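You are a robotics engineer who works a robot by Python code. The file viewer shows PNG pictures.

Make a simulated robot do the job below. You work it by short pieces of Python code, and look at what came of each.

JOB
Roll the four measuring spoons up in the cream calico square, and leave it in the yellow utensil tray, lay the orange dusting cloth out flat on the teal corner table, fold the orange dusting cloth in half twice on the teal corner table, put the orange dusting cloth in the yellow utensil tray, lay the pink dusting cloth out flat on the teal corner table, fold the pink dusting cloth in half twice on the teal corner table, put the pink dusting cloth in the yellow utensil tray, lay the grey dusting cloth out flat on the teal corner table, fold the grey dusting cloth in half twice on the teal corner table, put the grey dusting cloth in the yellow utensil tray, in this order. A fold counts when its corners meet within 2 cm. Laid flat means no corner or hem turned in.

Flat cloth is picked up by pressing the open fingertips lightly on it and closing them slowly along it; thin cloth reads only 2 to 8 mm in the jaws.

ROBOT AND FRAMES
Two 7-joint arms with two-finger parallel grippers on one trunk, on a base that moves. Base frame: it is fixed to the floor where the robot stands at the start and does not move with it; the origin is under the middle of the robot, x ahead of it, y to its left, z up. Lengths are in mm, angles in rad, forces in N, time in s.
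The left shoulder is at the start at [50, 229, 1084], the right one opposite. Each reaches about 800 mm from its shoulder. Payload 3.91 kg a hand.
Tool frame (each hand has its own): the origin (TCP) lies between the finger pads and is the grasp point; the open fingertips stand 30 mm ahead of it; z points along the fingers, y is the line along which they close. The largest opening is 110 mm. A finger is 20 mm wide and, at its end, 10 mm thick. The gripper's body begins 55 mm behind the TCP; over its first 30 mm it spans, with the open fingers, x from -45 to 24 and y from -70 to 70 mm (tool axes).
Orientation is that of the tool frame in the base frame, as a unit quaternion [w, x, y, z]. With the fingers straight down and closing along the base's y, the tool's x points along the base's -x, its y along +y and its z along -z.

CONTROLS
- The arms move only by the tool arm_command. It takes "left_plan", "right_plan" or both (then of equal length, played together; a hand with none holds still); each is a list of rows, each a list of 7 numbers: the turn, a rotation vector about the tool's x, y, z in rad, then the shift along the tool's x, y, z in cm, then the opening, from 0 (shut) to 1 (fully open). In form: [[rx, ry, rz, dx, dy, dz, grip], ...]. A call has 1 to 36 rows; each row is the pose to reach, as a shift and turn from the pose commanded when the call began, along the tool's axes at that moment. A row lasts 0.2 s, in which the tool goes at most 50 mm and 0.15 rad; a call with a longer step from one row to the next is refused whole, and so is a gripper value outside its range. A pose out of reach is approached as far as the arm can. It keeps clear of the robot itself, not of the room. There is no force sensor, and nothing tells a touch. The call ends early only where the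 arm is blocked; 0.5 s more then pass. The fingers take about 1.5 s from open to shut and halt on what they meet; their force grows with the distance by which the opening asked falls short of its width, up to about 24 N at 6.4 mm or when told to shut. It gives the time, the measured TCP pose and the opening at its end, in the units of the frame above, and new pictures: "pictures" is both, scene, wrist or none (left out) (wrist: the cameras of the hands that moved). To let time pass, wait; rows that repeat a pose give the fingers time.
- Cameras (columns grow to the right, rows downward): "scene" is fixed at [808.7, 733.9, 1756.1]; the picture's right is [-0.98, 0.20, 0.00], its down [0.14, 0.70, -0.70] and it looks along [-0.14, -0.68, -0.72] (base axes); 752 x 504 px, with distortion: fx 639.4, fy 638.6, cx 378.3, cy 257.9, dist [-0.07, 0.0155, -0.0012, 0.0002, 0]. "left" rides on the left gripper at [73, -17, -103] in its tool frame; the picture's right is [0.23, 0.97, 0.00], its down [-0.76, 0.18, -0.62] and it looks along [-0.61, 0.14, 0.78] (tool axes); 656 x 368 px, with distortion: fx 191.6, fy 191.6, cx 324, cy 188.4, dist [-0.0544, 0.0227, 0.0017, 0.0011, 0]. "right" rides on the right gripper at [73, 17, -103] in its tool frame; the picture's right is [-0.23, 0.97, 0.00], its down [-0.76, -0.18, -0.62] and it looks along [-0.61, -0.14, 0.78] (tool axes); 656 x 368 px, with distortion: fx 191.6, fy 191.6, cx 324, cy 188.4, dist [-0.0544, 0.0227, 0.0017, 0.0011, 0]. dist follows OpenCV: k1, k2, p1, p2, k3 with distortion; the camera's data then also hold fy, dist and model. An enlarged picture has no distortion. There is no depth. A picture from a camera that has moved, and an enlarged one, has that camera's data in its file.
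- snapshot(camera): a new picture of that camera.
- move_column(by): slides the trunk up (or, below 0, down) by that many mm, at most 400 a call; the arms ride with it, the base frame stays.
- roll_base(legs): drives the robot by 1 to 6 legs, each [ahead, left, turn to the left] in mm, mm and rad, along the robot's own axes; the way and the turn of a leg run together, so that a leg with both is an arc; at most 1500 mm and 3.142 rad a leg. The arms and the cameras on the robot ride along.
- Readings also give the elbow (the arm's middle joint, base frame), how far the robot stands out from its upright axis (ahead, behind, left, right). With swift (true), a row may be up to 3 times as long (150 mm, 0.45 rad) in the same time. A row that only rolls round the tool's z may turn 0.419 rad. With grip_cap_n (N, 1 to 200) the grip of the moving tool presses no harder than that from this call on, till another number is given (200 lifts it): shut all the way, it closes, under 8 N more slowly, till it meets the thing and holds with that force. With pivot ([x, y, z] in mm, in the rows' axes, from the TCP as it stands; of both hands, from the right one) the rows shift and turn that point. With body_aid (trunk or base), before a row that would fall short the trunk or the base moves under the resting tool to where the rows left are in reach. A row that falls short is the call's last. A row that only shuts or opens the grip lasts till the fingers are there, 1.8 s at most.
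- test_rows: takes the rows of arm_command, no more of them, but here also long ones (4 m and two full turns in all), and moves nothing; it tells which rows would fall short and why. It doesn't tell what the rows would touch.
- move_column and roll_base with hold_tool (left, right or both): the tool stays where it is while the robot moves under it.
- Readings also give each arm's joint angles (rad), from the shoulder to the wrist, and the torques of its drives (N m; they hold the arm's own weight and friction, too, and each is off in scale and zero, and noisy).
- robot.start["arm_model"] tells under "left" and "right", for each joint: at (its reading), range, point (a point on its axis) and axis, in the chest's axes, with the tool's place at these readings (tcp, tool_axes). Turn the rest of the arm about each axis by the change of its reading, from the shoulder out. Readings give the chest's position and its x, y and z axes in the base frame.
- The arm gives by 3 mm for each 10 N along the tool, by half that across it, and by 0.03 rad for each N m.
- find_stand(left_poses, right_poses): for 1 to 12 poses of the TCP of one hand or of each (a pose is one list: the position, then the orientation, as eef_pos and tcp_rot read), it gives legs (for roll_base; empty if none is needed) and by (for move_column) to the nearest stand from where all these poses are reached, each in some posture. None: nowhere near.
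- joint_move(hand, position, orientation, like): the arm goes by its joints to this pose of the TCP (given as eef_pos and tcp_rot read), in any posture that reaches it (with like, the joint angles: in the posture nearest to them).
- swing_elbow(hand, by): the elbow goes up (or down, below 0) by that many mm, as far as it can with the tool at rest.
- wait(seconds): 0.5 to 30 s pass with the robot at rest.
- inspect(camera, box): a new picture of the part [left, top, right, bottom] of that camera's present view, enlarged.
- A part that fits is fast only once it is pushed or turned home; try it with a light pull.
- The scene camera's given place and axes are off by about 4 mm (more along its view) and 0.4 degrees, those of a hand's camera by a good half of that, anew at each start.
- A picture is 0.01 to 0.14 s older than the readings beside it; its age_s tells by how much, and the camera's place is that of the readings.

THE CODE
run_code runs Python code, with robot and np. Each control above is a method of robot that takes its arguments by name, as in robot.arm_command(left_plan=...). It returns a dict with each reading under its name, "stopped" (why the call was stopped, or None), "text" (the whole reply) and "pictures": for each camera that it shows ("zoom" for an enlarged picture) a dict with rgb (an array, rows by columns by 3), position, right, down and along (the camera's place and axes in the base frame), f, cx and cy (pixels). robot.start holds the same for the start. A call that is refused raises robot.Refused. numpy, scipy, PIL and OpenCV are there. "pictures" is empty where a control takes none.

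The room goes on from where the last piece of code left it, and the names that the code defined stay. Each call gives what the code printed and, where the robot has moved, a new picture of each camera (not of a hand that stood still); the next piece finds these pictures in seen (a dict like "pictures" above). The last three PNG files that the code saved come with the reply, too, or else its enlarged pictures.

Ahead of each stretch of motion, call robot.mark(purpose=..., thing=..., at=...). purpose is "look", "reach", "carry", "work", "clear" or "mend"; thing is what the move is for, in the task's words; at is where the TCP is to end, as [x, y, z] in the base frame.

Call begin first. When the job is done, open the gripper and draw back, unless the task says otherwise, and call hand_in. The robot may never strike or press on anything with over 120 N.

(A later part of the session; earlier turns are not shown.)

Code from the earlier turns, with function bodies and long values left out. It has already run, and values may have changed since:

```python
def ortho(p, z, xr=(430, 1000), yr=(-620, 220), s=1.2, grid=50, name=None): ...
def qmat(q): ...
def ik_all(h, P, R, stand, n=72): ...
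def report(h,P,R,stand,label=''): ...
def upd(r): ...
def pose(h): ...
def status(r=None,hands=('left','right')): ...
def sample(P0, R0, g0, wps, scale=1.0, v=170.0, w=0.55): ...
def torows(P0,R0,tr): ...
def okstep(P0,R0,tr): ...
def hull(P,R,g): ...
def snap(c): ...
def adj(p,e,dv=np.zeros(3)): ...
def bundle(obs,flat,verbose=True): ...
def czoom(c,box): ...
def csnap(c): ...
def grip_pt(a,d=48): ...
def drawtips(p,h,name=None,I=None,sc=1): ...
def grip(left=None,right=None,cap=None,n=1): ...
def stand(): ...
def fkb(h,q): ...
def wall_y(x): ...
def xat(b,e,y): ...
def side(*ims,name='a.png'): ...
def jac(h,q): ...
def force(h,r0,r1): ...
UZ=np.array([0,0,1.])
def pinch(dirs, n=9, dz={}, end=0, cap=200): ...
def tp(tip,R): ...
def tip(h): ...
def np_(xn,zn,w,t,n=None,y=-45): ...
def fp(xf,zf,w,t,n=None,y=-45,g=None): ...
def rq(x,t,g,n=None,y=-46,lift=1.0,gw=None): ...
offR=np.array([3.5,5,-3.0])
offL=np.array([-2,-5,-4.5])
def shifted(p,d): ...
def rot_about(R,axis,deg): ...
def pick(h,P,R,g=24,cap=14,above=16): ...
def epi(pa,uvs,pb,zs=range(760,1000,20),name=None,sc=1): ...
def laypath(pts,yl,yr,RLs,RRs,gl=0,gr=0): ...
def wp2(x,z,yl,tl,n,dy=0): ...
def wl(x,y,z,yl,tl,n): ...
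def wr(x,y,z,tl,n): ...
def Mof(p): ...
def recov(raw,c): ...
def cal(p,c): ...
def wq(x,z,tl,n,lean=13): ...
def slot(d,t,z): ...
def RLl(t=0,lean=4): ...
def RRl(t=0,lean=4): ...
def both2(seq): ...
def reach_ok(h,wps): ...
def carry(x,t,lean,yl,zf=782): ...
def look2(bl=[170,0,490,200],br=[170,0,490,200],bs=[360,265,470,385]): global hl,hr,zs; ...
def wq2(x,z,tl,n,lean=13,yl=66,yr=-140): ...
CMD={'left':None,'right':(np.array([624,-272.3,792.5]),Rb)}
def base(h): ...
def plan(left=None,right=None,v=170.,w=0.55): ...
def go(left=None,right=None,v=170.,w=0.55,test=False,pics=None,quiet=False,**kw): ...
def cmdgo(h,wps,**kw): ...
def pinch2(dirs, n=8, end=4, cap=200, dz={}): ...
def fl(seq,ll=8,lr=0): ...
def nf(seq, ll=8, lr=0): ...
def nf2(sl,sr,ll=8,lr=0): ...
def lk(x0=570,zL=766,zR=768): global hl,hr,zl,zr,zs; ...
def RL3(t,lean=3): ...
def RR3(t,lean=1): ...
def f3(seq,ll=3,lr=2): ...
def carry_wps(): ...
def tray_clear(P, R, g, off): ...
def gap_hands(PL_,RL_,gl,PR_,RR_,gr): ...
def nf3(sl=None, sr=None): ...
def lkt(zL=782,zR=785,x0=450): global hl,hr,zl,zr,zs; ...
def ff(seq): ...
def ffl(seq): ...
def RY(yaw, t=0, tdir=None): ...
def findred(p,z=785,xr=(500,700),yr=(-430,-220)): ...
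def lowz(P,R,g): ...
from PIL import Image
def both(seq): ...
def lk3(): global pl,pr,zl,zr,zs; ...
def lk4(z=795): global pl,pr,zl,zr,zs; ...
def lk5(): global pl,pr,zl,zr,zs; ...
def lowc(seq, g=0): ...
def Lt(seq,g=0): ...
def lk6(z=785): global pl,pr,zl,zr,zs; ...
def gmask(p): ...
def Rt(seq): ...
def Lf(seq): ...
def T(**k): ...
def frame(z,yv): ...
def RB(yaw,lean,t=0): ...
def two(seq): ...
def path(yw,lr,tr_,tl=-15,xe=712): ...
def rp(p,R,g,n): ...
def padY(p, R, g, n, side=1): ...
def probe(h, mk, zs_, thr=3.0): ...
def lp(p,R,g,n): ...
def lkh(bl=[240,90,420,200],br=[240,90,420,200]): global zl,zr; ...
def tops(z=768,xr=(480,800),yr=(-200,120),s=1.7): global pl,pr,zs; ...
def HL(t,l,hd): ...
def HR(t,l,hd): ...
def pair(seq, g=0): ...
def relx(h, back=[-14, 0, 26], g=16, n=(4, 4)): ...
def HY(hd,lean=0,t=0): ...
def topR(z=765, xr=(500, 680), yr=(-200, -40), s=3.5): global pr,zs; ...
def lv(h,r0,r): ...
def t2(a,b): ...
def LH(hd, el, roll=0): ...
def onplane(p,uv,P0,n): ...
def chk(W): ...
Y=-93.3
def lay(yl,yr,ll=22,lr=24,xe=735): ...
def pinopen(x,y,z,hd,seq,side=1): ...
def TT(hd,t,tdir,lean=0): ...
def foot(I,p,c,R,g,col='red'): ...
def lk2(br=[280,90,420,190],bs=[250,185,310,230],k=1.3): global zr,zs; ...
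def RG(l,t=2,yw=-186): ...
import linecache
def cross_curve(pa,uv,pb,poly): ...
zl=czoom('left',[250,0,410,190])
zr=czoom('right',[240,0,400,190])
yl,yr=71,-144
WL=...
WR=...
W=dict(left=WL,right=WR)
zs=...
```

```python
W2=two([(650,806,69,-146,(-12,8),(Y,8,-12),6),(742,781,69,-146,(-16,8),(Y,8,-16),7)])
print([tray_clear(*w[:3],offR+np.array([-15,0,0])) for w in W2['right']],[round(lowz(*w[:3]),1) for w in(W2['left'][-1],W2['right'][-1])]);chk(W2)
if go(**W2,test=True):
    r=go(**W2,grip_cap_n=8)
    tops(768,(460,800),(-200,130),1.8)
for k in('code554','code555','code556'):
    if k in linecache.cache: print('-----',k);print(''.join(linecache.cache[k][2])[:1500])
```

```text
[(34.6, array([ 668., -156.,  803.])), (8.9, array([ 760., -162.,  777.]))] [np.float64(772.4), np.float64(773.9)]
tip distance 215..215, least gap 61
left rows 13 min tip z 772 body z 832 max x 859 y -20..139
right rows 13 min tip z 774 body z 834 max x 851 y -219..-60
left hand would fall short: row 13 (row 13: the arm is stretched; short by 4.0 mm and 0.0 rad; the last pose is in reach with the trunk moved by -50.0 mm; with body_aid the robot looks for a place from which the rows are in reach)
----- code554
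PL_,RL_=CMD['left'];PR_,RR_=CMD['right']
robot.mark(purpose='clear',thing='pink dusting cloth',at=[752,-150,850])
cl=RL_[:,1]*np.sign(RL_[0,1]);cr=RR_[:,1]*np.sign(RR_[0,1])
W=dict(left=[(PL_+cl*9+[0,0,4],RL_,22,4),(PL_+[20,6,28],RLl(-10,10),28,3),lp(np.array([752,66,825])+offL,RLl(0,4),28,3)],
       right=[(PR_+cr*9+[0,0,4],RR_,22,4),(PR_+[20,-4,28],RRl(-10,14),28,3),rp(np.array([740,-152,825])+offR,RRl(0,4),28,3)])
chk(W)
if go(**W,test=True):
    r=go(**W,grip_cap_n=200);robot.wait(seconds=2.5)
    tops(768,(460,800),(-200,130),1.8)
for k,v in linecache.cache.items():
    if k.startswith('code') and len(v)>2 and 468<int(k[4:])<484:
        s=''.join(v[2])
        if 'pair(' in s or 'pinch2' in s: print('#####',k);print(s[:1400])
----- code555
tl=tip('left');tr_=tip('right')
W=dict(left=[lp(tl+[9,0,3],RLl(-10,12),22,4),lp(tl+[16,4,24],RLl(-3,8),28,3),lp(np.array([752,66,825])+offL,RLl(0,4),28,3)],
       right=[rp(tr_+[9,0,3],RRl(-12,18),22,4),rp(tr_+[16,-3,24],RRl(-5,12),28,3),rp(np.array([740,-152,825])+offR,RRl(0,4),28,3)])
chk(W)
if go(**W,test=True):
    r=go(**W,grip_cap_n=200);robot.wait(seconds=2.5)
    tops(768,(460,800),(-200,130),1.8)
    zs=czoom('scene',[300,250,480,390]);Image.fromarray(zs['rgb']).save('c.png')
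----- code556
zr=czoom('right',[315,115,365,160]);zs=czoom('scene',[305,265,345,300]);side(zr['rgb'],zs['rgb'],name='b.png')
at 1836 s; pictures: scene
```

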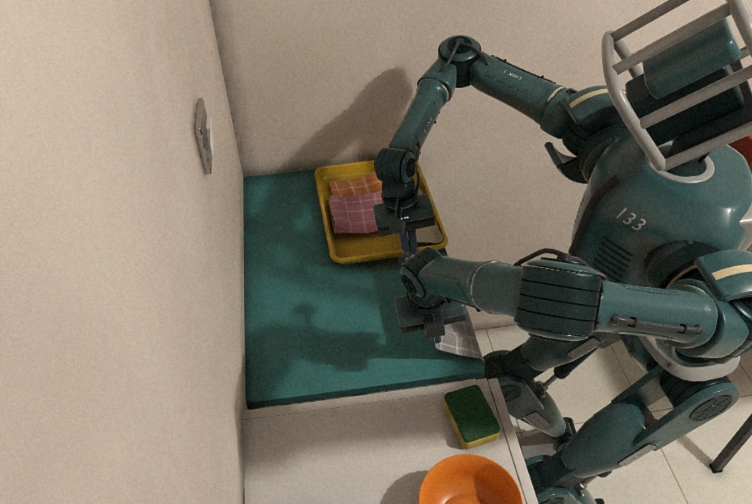

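```python
W2=two([(650,806,69,-146,(-11,9),(Y,8,-11),6),(740,781,69,-146,(-12,10),(Y,9,-12),7)])
chk(W2)
if go(**W2,test=True):
    r=go(**W2,grip_cap_n=8)
    tops(768,(460,800),(-200,130),1.8)
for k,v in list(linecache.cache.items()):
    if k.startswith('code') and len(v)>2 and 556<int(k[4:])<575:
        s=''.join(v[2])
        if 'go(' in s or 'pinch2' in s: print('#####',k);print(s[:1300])
```

```text
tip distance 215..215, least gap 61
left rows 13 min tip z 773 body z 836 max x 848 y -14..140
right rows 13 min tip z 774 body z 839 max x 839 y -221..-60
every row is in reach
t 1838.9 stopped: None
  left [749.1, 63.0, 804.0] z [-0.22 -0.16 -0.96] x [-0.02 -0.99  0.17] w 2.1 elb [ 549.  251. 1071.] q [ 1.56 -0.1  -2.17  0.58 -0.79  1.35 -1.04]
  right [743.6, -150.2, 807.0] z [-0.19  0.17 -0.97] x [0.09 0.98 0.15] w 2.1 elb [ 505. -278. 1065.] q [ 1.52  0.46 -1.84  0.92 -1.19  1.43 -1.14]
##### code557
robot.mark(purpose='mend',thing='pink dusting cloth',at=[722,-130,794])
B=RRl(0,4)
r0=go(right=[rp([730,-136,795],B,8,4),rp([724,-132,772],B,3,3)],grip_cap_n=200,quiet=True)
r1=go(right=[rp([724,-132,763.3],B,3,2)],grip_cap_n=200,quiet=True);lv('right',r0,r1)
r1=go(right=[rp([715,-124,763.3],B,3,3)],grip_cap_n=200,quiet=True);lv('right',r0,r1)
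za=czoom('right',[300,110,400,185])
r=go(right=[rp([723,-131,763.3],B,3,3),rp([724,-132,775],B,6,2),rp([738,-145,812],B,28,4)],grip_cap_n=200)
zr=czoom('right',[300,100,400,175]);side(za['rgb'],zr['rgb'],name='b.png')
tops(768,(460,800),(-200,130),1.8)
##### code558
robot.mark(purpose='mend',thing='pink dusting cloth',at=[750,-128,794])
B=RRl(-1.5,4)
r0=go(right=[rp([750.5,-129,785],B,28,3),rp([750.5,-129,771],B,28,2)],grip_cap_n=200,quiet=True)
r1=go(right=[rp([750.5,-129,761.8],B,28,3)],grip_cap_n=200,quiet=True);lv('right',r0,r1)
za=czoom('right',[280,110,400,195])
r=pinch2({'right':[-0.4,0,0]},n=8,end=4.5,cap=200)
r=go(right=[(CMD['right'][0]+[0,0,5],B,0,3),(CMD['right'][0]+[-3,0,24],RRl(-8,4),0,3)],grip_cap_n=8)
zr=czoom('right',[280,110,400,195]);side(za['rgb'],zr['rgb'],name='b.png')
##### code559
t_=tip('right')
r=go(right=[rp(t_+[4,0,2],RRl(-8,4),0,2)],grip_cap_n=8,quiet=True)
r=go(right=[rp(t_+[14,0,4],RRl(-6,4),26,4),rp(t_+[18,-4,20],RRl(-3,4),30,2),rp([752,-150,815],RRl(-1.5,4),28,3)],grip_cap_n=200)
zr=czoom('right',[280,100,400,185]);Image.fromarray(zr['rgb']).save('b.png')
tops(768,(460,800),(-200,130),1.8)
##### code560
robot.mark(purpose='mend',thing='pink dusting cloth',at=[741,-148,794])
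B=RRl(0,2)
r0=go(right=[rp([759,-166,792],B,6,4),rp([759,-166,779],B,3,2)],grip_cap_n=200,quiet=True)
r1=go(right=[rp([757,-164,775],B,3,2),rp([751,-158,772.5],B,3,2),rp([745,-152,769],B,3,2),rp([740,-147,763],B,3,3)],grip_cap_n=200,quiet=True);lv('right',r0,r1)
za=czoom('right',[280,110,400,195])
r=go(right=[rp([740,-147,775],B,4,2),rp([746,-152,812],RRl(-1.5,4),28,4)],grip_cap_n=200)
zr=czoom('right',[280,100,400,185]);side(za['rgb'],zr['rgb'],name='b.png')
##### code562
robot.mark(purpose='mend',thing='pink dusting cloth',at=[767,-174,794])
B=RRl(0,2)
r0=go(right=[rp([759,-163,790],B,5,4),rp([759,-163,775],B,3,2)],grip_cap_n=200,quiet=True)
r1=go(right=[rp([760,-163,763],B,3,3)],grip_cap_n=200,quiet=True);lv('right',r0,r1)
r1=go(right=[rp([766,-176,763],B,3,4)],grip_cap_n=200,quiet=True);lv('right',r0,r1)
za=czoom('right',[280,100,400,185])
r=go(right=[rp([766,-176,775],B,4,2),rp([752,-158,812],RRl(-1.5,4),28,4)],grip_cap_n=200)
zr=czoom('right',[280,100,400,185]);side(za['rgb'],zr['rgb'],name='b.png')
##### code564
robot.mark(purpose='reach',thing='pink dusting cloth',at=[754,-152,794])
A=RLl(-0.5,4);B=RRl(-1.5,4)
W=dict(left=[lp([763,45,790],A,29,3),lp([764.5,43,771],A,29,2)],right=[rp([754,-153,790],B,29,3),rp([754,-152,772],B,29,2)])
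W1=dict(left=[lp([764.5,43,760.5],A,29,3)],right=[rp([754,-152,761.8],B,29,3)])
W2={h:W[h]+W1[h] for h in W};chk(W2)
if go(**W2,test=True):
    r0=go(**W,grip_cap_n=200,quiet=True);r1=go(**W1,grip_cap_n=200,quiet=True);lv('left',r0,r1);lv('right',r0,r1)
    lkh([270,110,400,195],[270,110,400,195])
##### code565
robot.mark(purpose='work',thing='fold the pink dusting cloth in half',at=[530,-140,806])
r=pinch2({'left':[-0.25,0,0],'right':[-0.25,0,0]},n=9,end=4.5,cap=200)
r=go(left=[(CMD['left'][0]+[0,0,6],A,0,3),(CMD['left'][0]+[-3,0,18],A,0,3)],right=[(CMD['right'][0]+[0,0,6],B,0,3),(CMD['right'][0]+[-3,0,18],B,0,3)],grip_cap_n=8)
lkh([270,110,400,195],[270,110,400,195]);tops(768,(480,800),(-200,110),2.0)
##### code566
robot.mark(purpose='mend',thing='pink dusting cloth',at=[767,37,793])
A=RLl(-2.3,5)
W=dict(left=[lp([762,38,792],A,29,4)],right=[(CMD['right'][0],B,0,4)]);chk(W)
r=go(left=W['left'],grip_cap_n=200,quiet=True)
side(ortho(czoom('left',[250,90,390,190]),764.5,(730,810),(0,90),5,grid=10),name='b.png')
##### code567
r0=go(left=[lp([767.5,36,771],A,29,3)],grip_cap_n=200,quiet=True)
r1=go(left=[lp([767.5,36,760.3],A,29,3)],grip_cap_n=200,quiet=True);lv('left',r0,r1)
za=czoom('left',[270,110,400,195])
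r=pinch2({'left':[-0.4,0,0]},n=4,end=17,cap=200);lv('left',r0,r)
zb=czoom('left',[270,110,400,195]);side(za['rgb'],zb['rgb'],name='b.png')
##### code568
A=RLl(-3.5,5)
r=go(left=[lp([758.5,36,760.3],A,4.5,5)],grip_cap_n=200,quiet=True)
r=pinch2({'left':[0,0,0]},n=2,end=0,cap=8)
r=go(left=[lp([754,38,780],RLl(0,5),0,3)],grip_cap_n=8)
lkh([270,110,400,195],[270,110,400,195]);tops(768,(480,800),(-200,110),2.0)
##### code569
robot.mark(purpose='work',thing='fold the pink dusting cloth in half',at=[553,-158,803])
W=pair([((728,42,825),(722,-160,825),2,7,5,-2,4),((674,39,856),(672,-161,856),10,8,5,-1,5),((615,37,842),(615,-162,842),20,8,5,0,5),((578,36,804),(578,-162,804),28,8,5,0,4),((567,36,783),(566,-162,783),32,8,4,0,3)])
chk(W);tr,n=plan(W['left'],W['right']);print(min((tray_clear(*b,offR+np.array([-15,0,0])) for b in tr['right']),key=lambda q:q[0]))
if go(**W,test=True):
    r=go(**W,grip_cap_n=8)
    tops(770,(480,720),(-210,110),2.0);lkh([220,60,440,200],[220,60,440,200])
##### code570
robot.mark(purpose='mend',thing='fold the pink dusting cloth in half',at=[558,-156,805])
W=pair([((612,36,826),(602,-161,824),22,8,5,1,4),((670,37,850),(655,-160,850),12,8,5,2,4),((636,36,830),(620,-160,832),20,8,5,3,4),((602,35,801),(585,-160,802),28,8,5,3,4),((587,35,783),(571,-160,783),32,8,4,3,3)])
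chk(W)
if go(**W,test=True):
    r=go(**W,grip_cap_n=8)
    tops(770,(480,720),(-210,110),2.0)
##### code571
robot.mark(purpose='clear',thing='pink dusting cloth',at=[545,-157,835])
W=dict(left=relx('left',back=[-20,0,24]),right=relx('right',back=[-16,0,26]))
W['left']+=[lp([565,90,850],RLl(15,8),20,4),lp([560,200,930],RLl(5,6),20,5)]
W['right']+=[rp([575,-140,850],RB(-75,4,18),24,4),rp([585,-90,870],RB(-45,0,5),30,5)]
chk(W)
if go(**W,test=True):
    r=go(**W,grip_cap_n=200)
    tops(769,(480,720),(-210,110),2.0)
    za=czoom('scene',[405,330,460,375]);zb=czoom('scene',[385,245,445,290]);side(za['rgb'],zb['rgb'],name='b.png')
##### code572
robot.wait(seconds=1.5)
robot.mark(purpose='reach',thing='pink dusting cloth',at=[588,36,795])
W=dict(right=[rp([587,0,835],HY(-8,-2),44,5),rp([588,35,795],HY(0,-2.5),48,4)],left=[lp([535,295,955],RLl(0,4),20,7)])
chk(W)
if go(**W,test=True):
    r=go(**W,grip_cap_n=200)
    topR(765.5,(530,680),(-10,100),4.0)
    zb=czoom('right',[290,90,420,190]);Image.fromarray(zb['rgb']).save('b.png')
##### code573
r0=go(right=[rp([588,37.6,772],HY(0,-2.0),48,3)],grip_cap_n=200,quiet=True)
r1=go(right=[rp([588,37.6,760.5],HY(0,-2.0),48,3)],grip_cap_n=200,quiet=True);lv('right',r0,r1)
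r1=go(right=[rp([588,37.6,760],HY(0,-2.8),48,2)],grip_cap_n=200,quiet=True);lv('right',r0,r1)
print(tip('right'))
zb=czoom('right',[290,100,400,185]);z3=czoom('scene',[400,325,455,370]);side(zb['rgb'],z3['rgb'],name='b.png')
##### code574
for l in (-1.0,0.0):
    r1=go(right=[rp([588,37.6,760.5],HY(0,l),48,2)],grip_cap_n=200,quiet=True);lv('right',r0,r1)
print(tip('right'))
at 1839 s; pictures: scene, right, left, a.png
```

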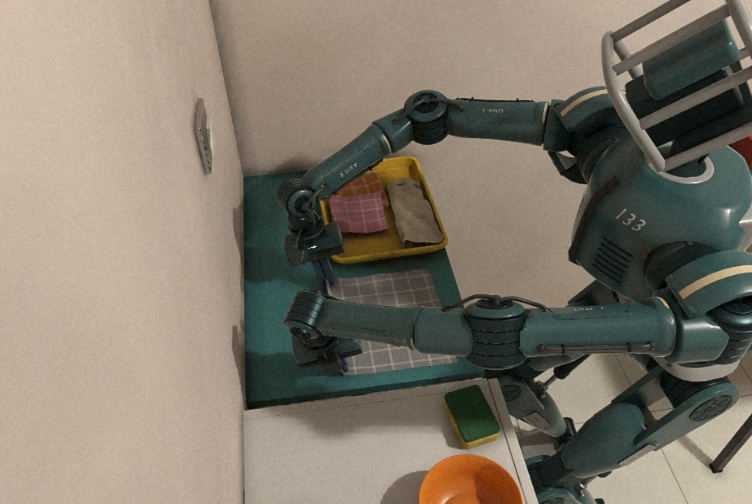

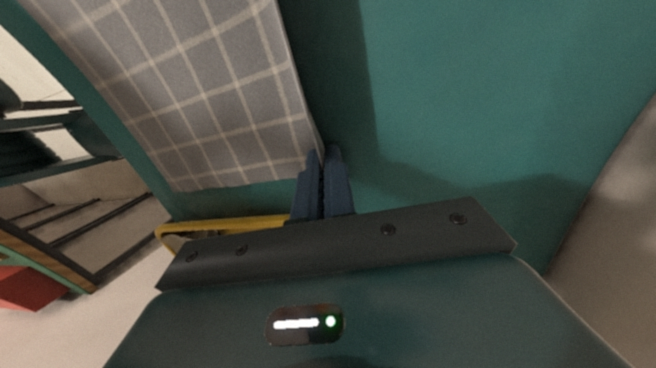

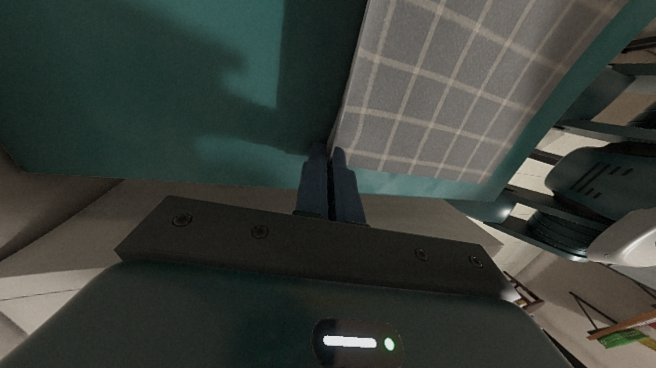

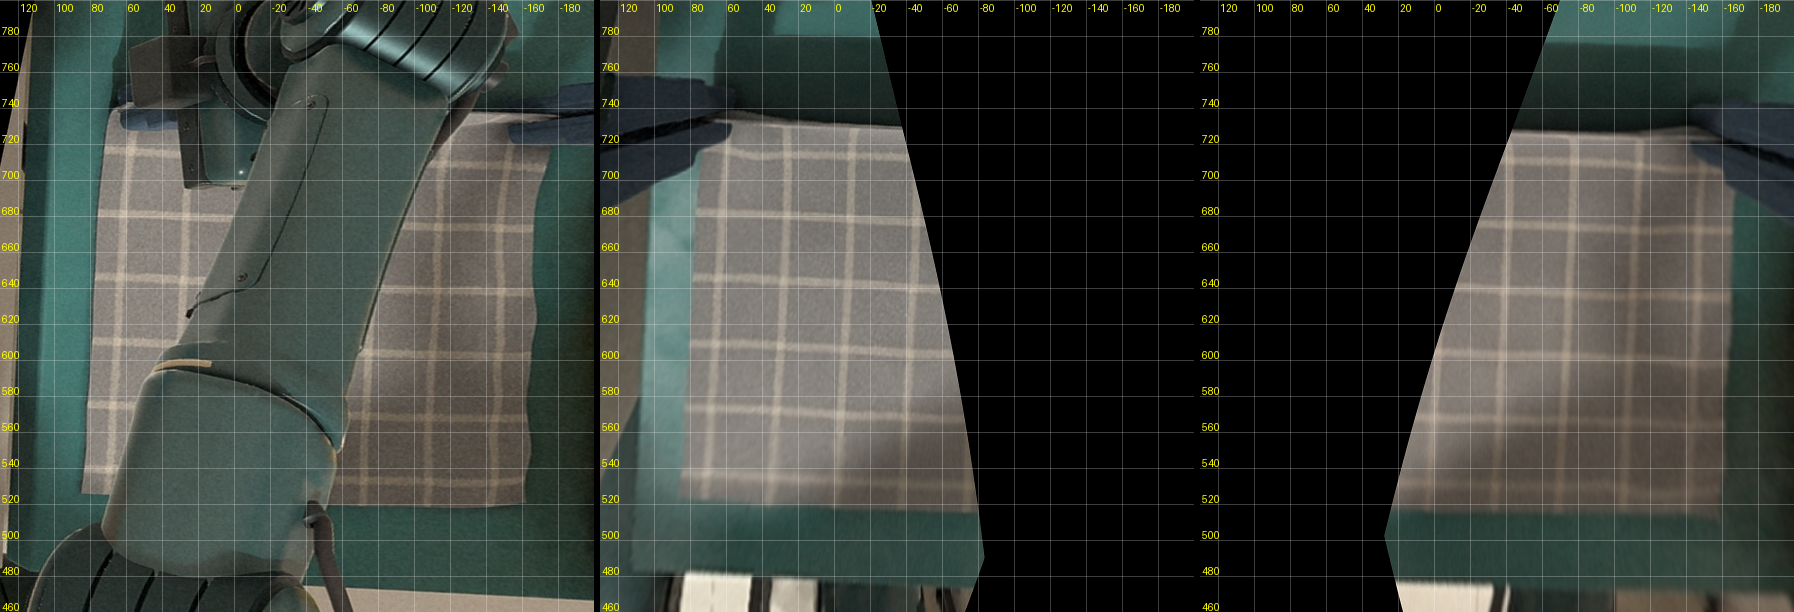

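```python
robot.mark(purpose='clear',thing='grey dusting cloth',at=[748,-146,850])
tl=tip('left');tr_=tip('right')
W=dict(left=[lp(tl+[12,0,2],RLl(-8,9),24,4),lp(tl+[24,1,14],RLl(-2,7),29,3),lp(np.array([758,58,822])+offL,RLl(0,4),29,3)],
       right=[rp(tr_+[12,0,2],RRl(-8,8),24,4),rp(tr_+[24,-1,14],RRl(-3,6),29,3),rp(np.array([748,-151,822])+offR,RRl(0,4),29,3)])
chk(W)
if go(**W,test=True):
    r=go(**W,grip_cap_n=200);robot.wait(seconds=2.5)
    tops(768,(460,800),(-200,130),1.8)
    zs=czoom('scene',[300,250,480,390]);Image.fromarray(zs['rgb']).save('c.png')
    lkh([230,60,430,190],[230,60,430,190])
```

```text
tip distance 209..215, least gap 36
left rows 10 min tip z 772 body z 837 max x 849 y -32..133
right rows 10 min tip z 774 body z 840 max x 842 y -221..-61
every row is in reach
t 1841.5 stopped: None
  left [755.4, 54.9, 846.6] z [-0.01 -0.07 -1.  ] x [-0.06 -1.    0.07] w 28.8 elb [ 549.  267. 1124.] q [ 1.73 -0.05 -2.16  0.87 -0.98  1.2  -0.82]
  right [751.2, -146.7, 849.0] z [ 0.    0.07 -1.  ] x [0.06 1.   0.07] w 29.2 elb [ 493. -302. 1100.] q [ 1.65  0.55 -1.87  1.19 -1.34  1.31 -0.96]
at 1844 s; pictures: scene, right, left, a.png, c.png, b.png
```

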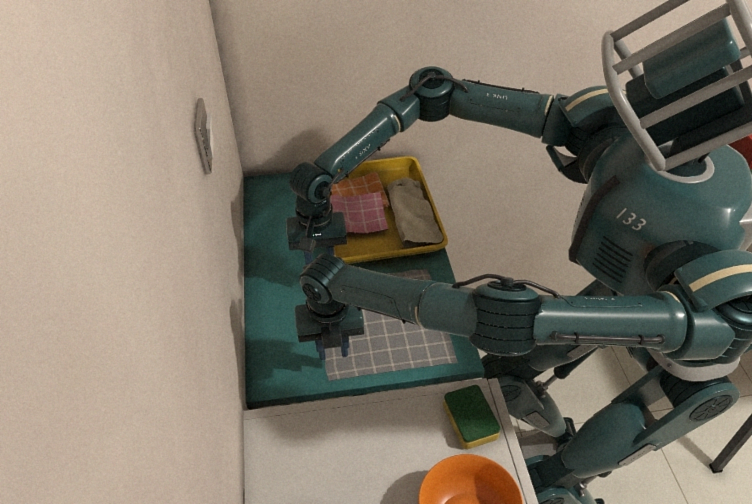

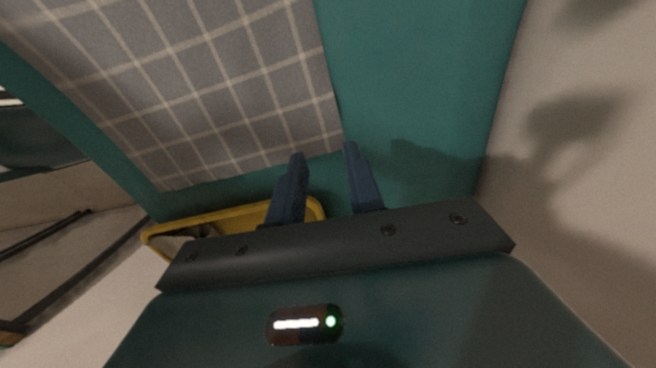

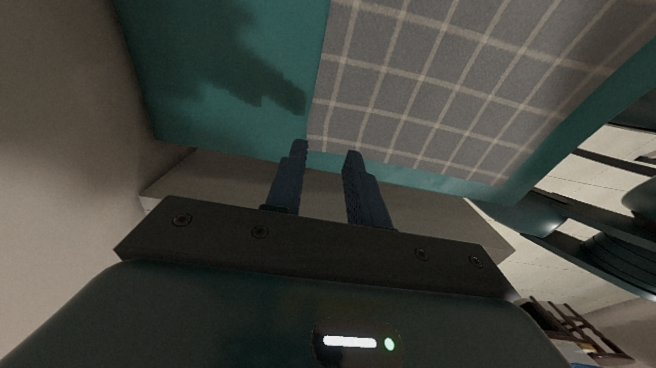

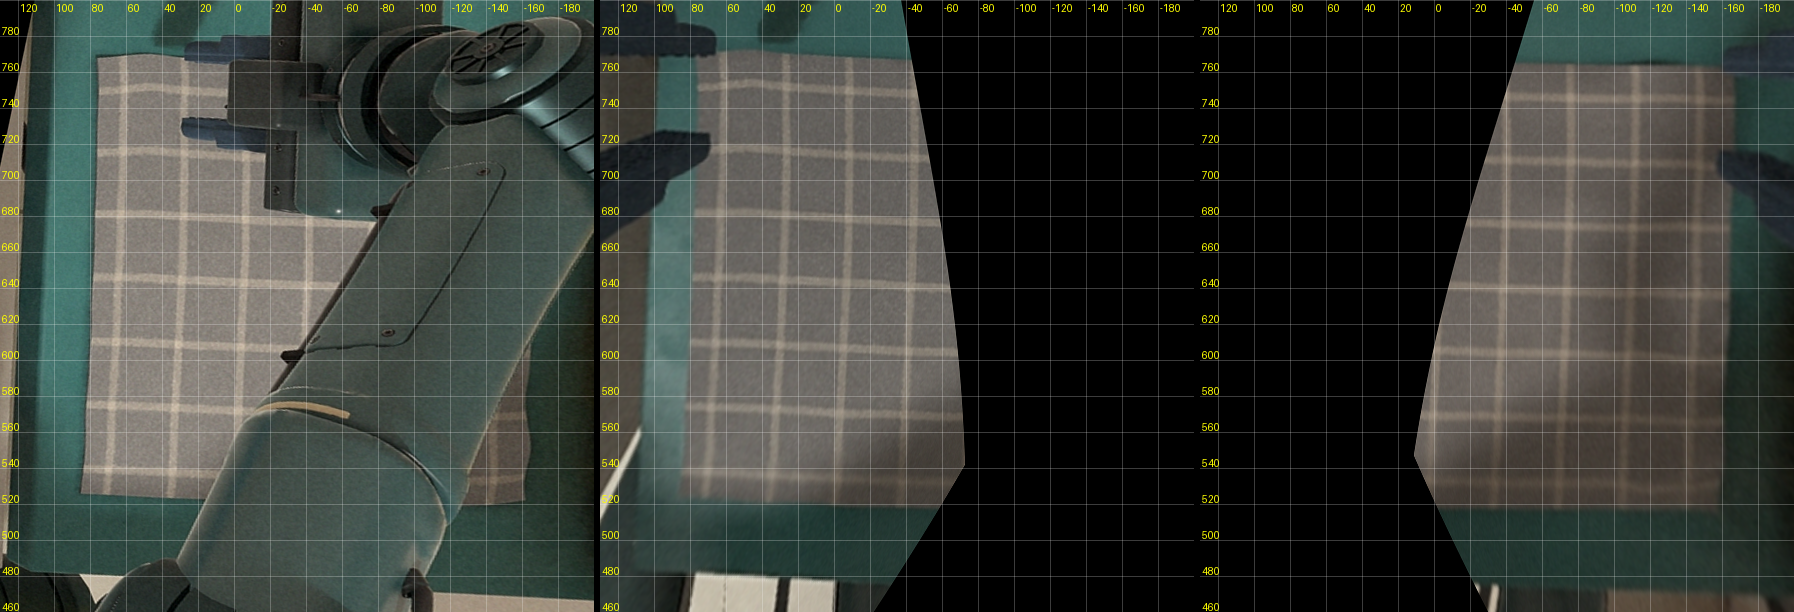

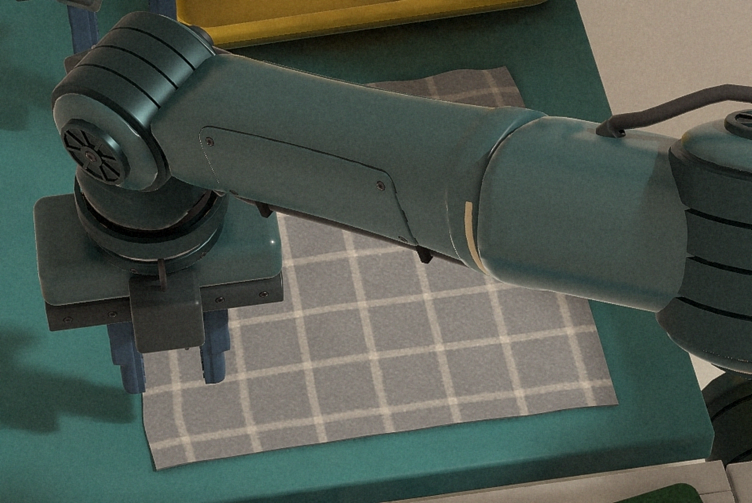

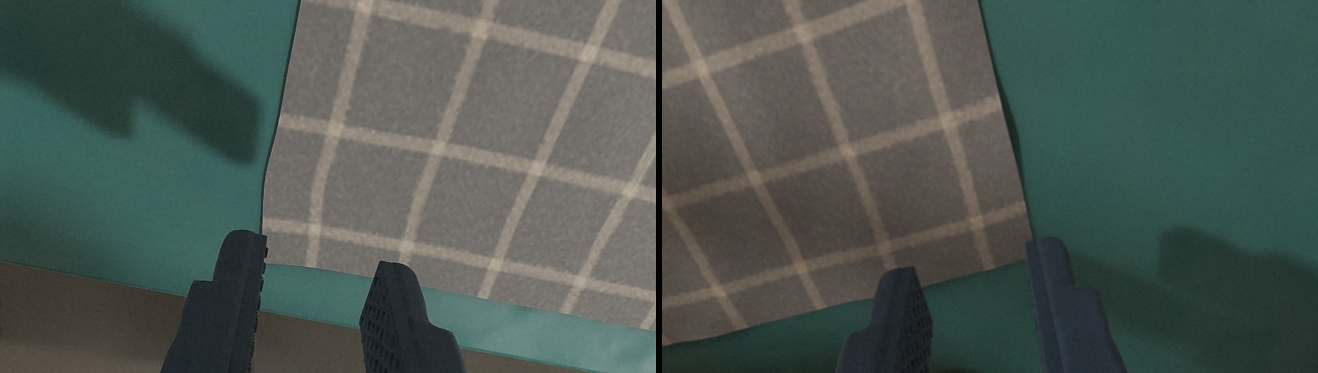

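```python
a=ortho(zl,764.5,(720,790),(10,90),7,grid=10);b=ortho(zr,766,(720,790),(-180,-100),7,grid=10);side(a,b,name='a.png')
pl=csnap('left');pr=csnap('right')
zl_=czoom('left',[440,130,540,200]);zr_=czoom('right',[120,140,220,210])
side(ortho(zl_,764.5,(500,570),(30,100),6,grid=10),ortho(zr_,766,(500,570),(-180,-110),6,grid=10),name='b.png')
```

```text
at 1844 s; pictures: a.png, b.png
```

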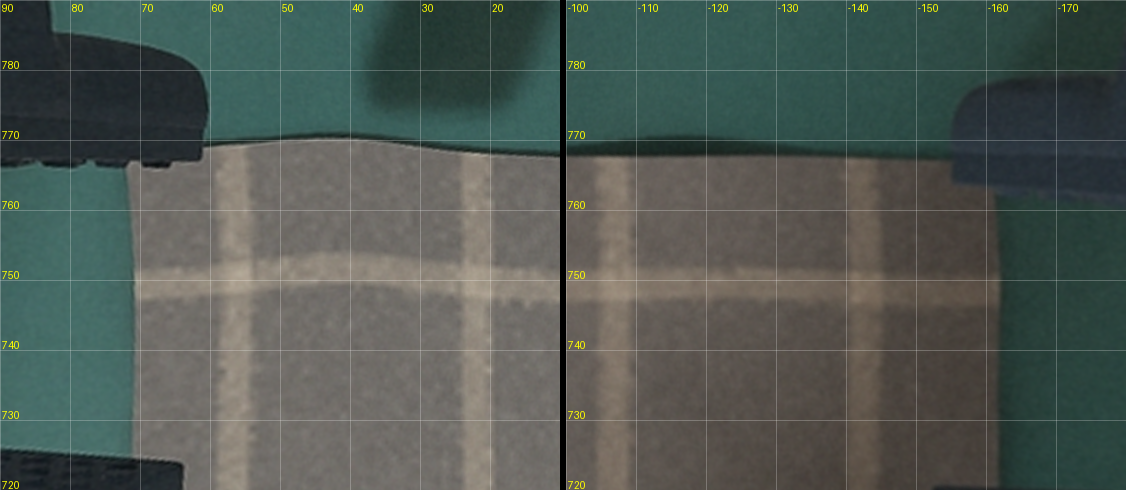

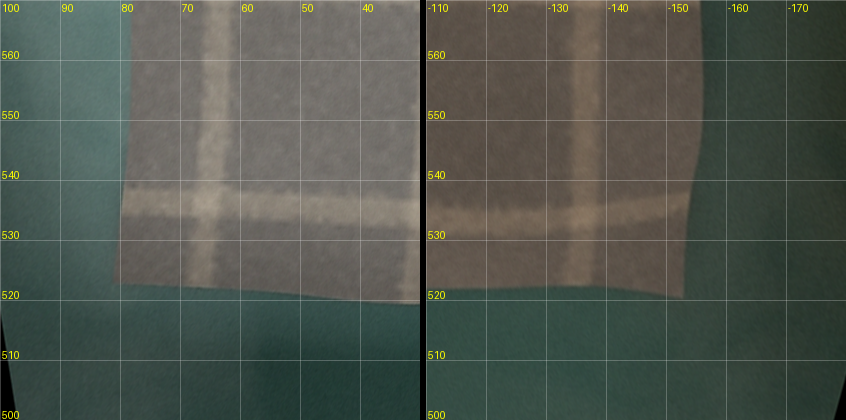

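```python
robot.mark(purpose='reach',thing='grey dusting cloth',at=[756,-143,794])
A=HL(-2.3,4,-2);B=HR(-1.8,4,-2)
W=dict(left=[lp([758,53,790],A,29,2),lp([758.5,53,771],A,29,2)],right=[rp([756,-143,790],B,29,2),rp([756.5,-142.5,772],B,29,2)])
W1=dict(left=[lp([758.5,53,760.0],A,29,3)],right=[rp([756.5,-142.5,761.5],B,29,3)])
W2={h:W[h]+W1[h] for h in W};chk(W2)
if go(**W2,test=True):
    r0=go(**W,grip_cap_n=200,quiet=True);r1=go(**W1,grip_cap_n=200,quiet=True);lv('left',r0,r1);lv('right',r0,r1)
    lkh([270,110,400,195],[270,110,400,195])
```

```text
tip distance 206..208, least gap 33
left rows 7 min tip z 758 body z 839 max x 837 y -32..112
right rows 7 min tip z 760 body z 841 max x 832 y -204..-58
every row is in reach
  lean 2.12 centre z 764.59  +y finger 765.23  -y finger 763.96  F 12.7
  lean -1.78 centre z 765.59  +y finger 765.04  -y finger 766.14  F 7.9
at 1846 s; pictures: scene, right, left, b.png
```

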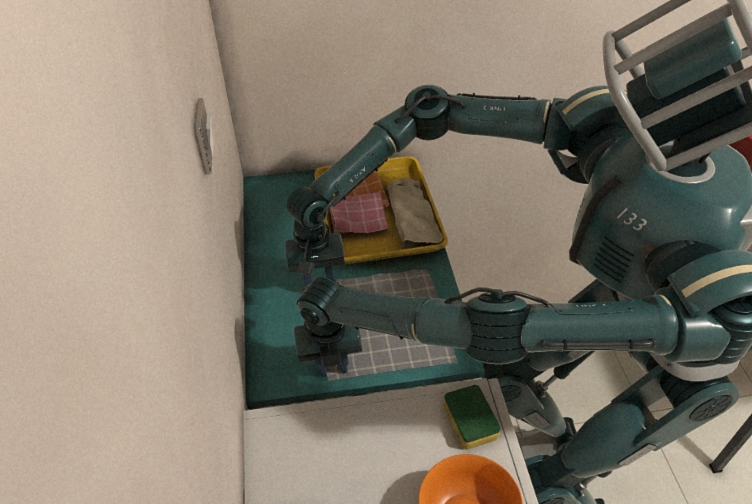

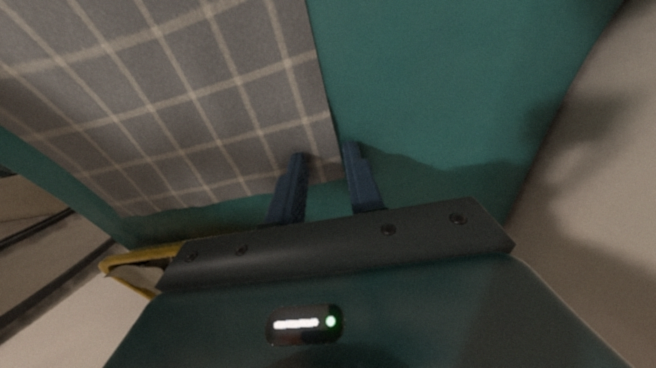

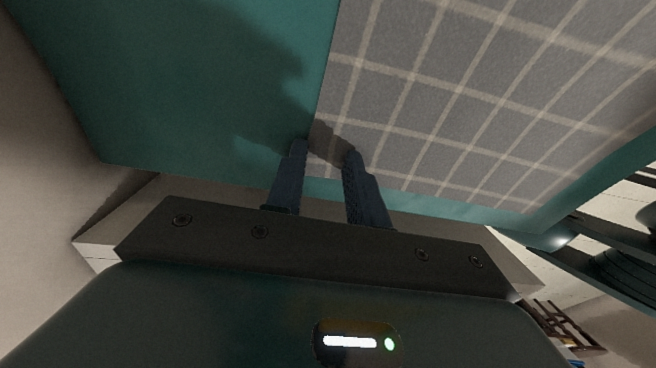

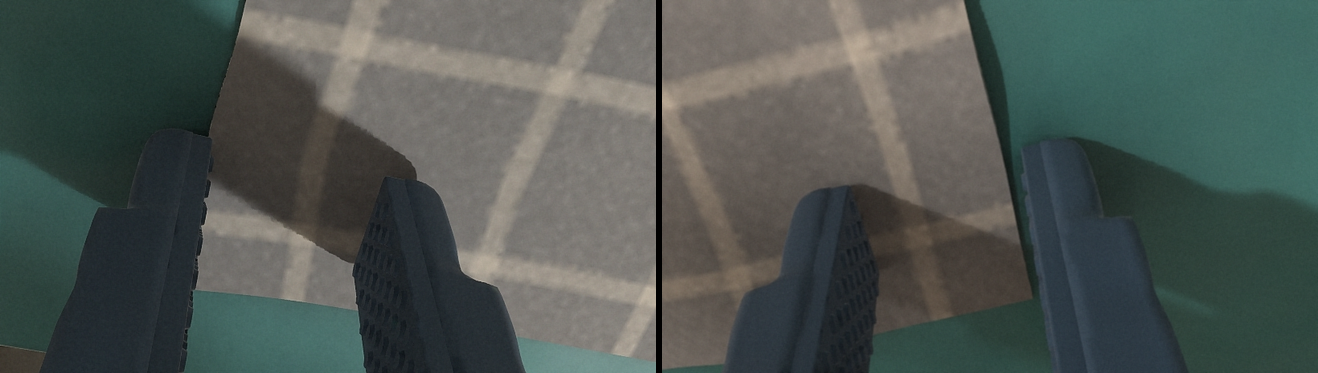

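```python
robot.mark(purpose='work',thing='fold the grey dusting cloth in half',at=[545,-135,806])
r=pinch2({'left':[-0.35,0,0],'right':[-0.3,0,0]},n=4,end=17,cap=200);lv('left',r0,r);lv('right',r0,r)
lkh([270,110,400,195],[270,110,400,195])
```

```text
t 1847.2 stopped: None
  left [756.6, 55.0, 794.1] z [-0.04 -0.07 -1.  ] x [-0.03 -1.    0.07] w 16.3 elb [ 549.  253. 1082.] q [ 1.6  -0.09 -2.17  0.74 -1.    1.18 -0.86]
  right [754.7, -143.1, 795.6] z [-0.03  0.07 -1.  ] x [0.04 1.   0.07] w 16.3 elb [ 503. -284. 1074.] q [ 1.56  0.48 -1.92  1.08 -1.33  1.24 -1.03]
  lean 2.03 centre z 764.20  +y finger 764.59  -y finger 763.80  F 11.3
  lean -1.61 centre z 765.68  +y finger 765.37  -y finger 766.00  F 7.9
at 1847 s; pictures: scene, right, left, b.png
```

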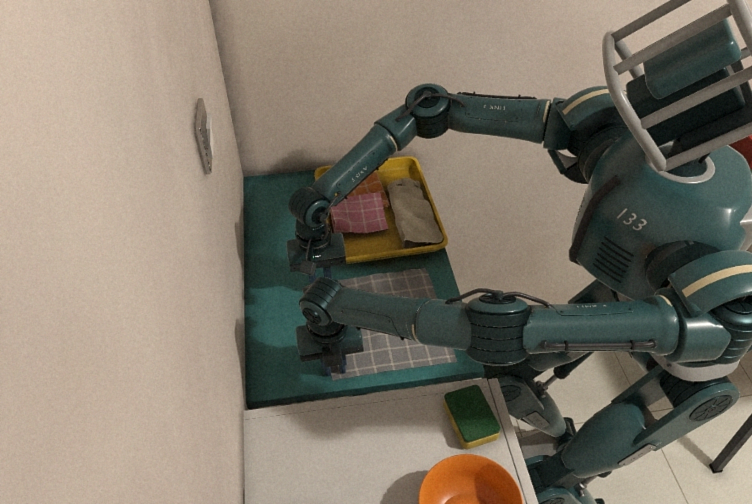

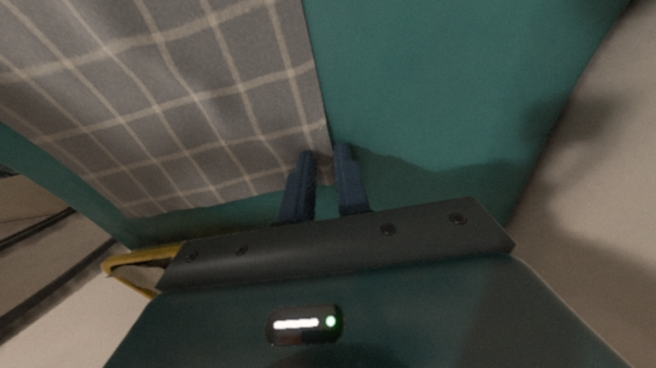

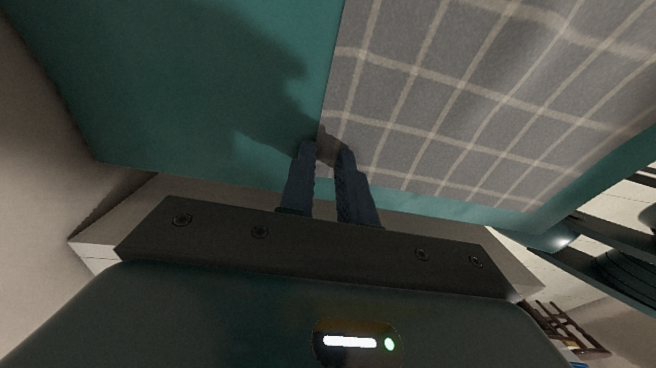

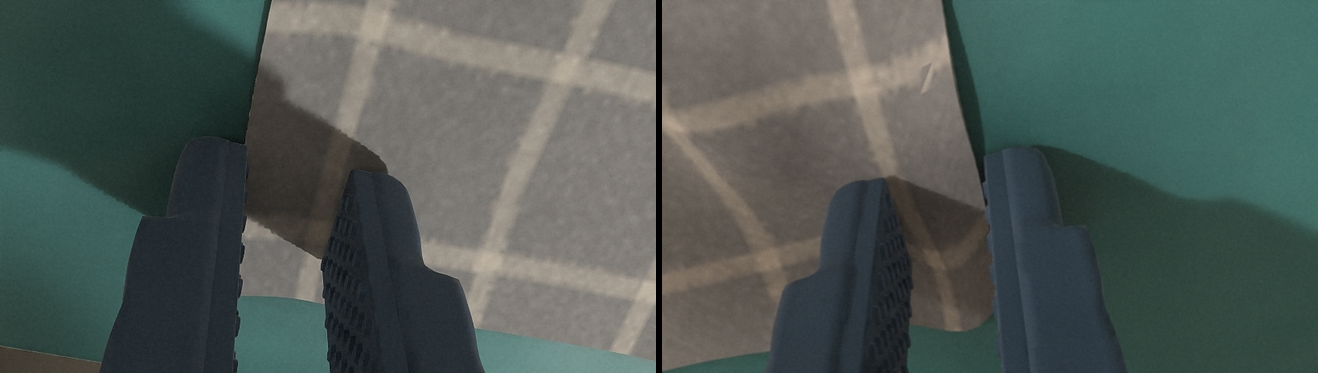

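```python
robot.mark(purpose='mend',thing='grey dusting cloth',at=[756,53,793])
A=HL(-1.4,4,-2)
r0l=go(left=[lp([755,53,770],A,19,2),lp([756,53,771],A,29,2)],grip_cap_n=200,quiet=True)
zl=czoom('left',[270,110,400,195]);side(ortho(zl,764.3,(725,785),(20,85),7,grid=10),zl['rgb'],name='b.png');print(tip('left'))
```

```text
[754.63000633  52.69718715 770.48951203]
at 1849 s; pictures: scene, left, b.png
```

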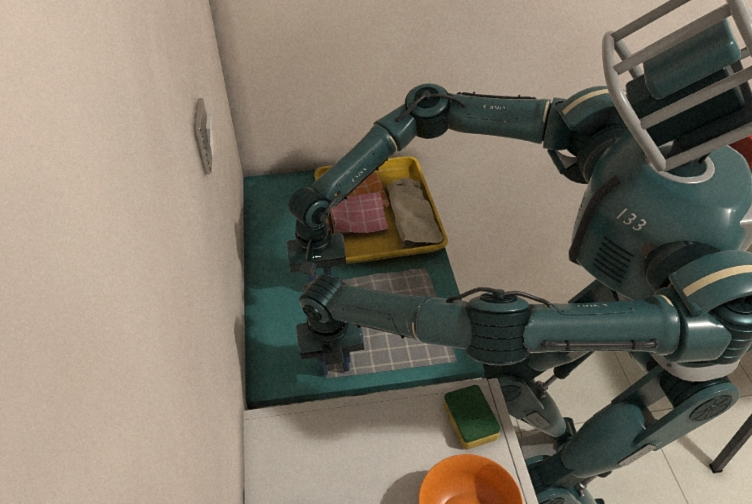

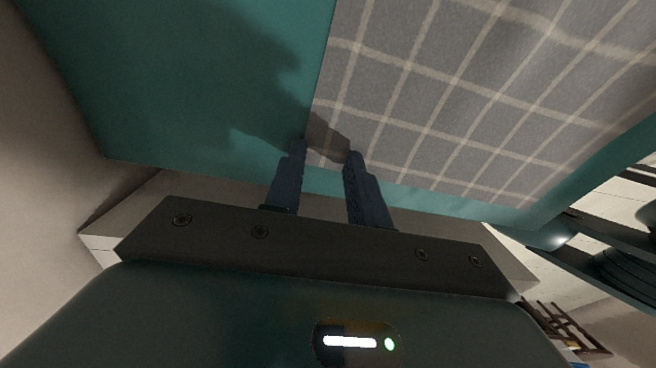

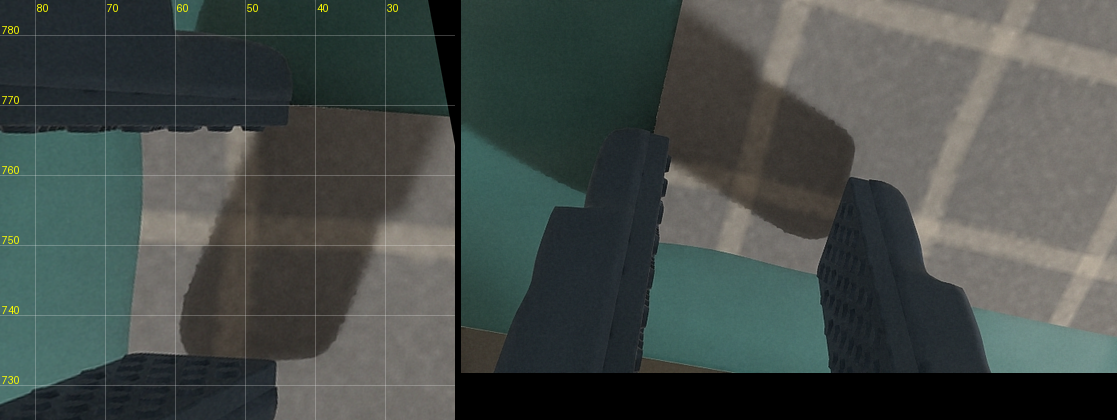

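```python
A=HL(-2.0,4,-4)
r0l=go(left=[lp([761.5,46.5,770],A,30,2)],grip_cap_n=200,quiet=True)
r1=go(left=[lp([761.5,46.5,759.8],A,30,3)],grip_cap_n=200,quiet=True);lv('left',r0l,r1)
za=czoom('left',[270,110,400,195])
r=pinch2({'left':[-0.3,0,0]},n=4,end=18,cap=200);lv('left',r0l,r)
zb=czoom('left',[270,110,400,195]);side(za['rgb'],zb['rgb'],name='b.png')
```

```text
lean 1.90 centre z 763.68  +y finger 764.27  -y finger 763.10  F 9.9
t 1853.7 stopped: None
  left [759.1, 48.1, 793.6] z [-0.03 -0.07 -1.  ] x [-0.07 -1.    0.07] w 17.7 elb [ 547.  243. 1076.] q [ 1.58 -0.13 -2.16  0.67 -1.01  1.21 -0.91]
  lean 1.73 centre z 763.68  +y finger 764.04  -y finger 763.32  F 9.6
at 1854 s; pictures: scene, left, b.png
```

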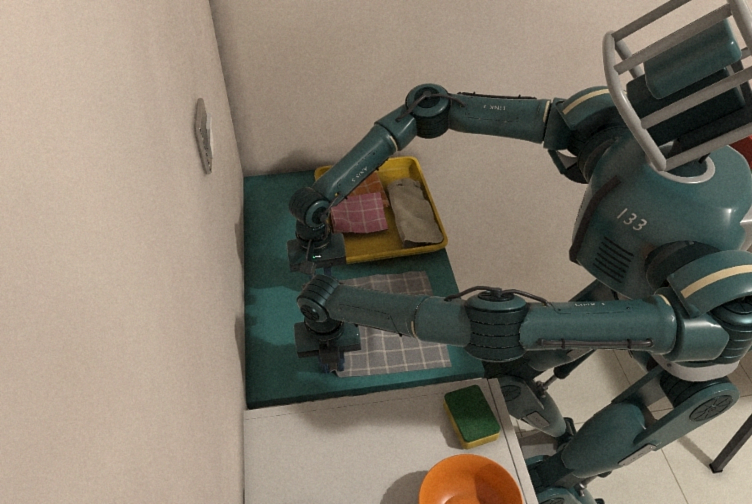

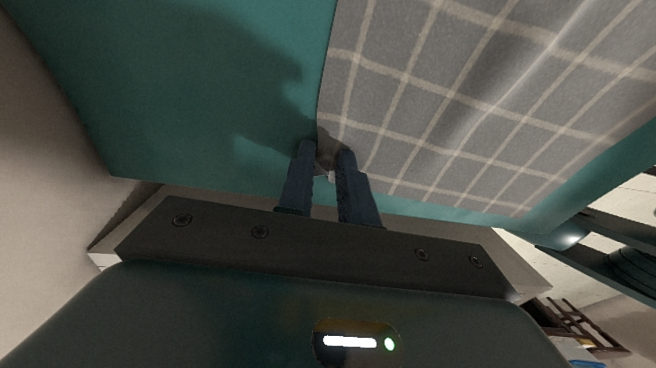

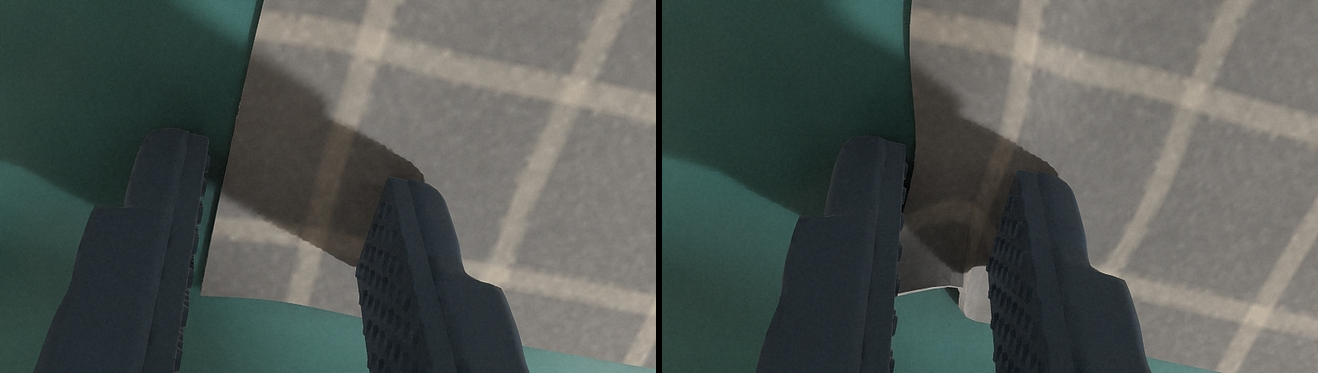

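```python
robot.mark(purpose='work',thing='fold the grey dusting cloth in half',at=[545,-140,806])
A=HL(-3.3,4,-4);B=HR(-2.5,4,-2)
tl=CMD['left'][0]+30*CMD['left'][1][:,2];tr_=CMD['right'][0]+30*CMD['right'][1][:,2]
r=go(left=[lp(tl+[-3,0,0],A,4.5,5)],right=[rp(tr_+[-3,0,0],B,4.5,5)],grip_cap_n=200,quiet=True)
r=go(left=[lp(tl+[-3,0,4],A,0,3),lp(tl+[-6,0,20],HL(0,4,-4),0,3)],right=[rp(tr_+[-3,0,4],B,0,3),rp(tr_+[-6,0,19],HR(0,4,-2),0,3)],grip_cap_n=7)
lkh([270,110,400,195],[270,110,400,195]);tops(768,(480,800),(-210,110),1.9)
```

```text
t 1858.0 stopped: None
  left [751.5, 48.4, 808.3] z [-0.01 -0.07 -1.  ] x [-0.07 -0.99  0.07] w 2.3 elb [ 550.  259. 1098.] q [ 1.65 -0.08 -2.16  0.83 -1.03  1.16 -0.83]
  right [746.8, -143.9, 811.3] z [ 0.    0.07 -1.  ] x [0.03 1.   0.07] w 0.0 elb [ 495. -299. 1086.] q [ 1.6   0.54 -1.92  1.19 -1.36  1.23 -0.97]
at 1858 s; pictures: scene, right, left, b.png, a.png
```

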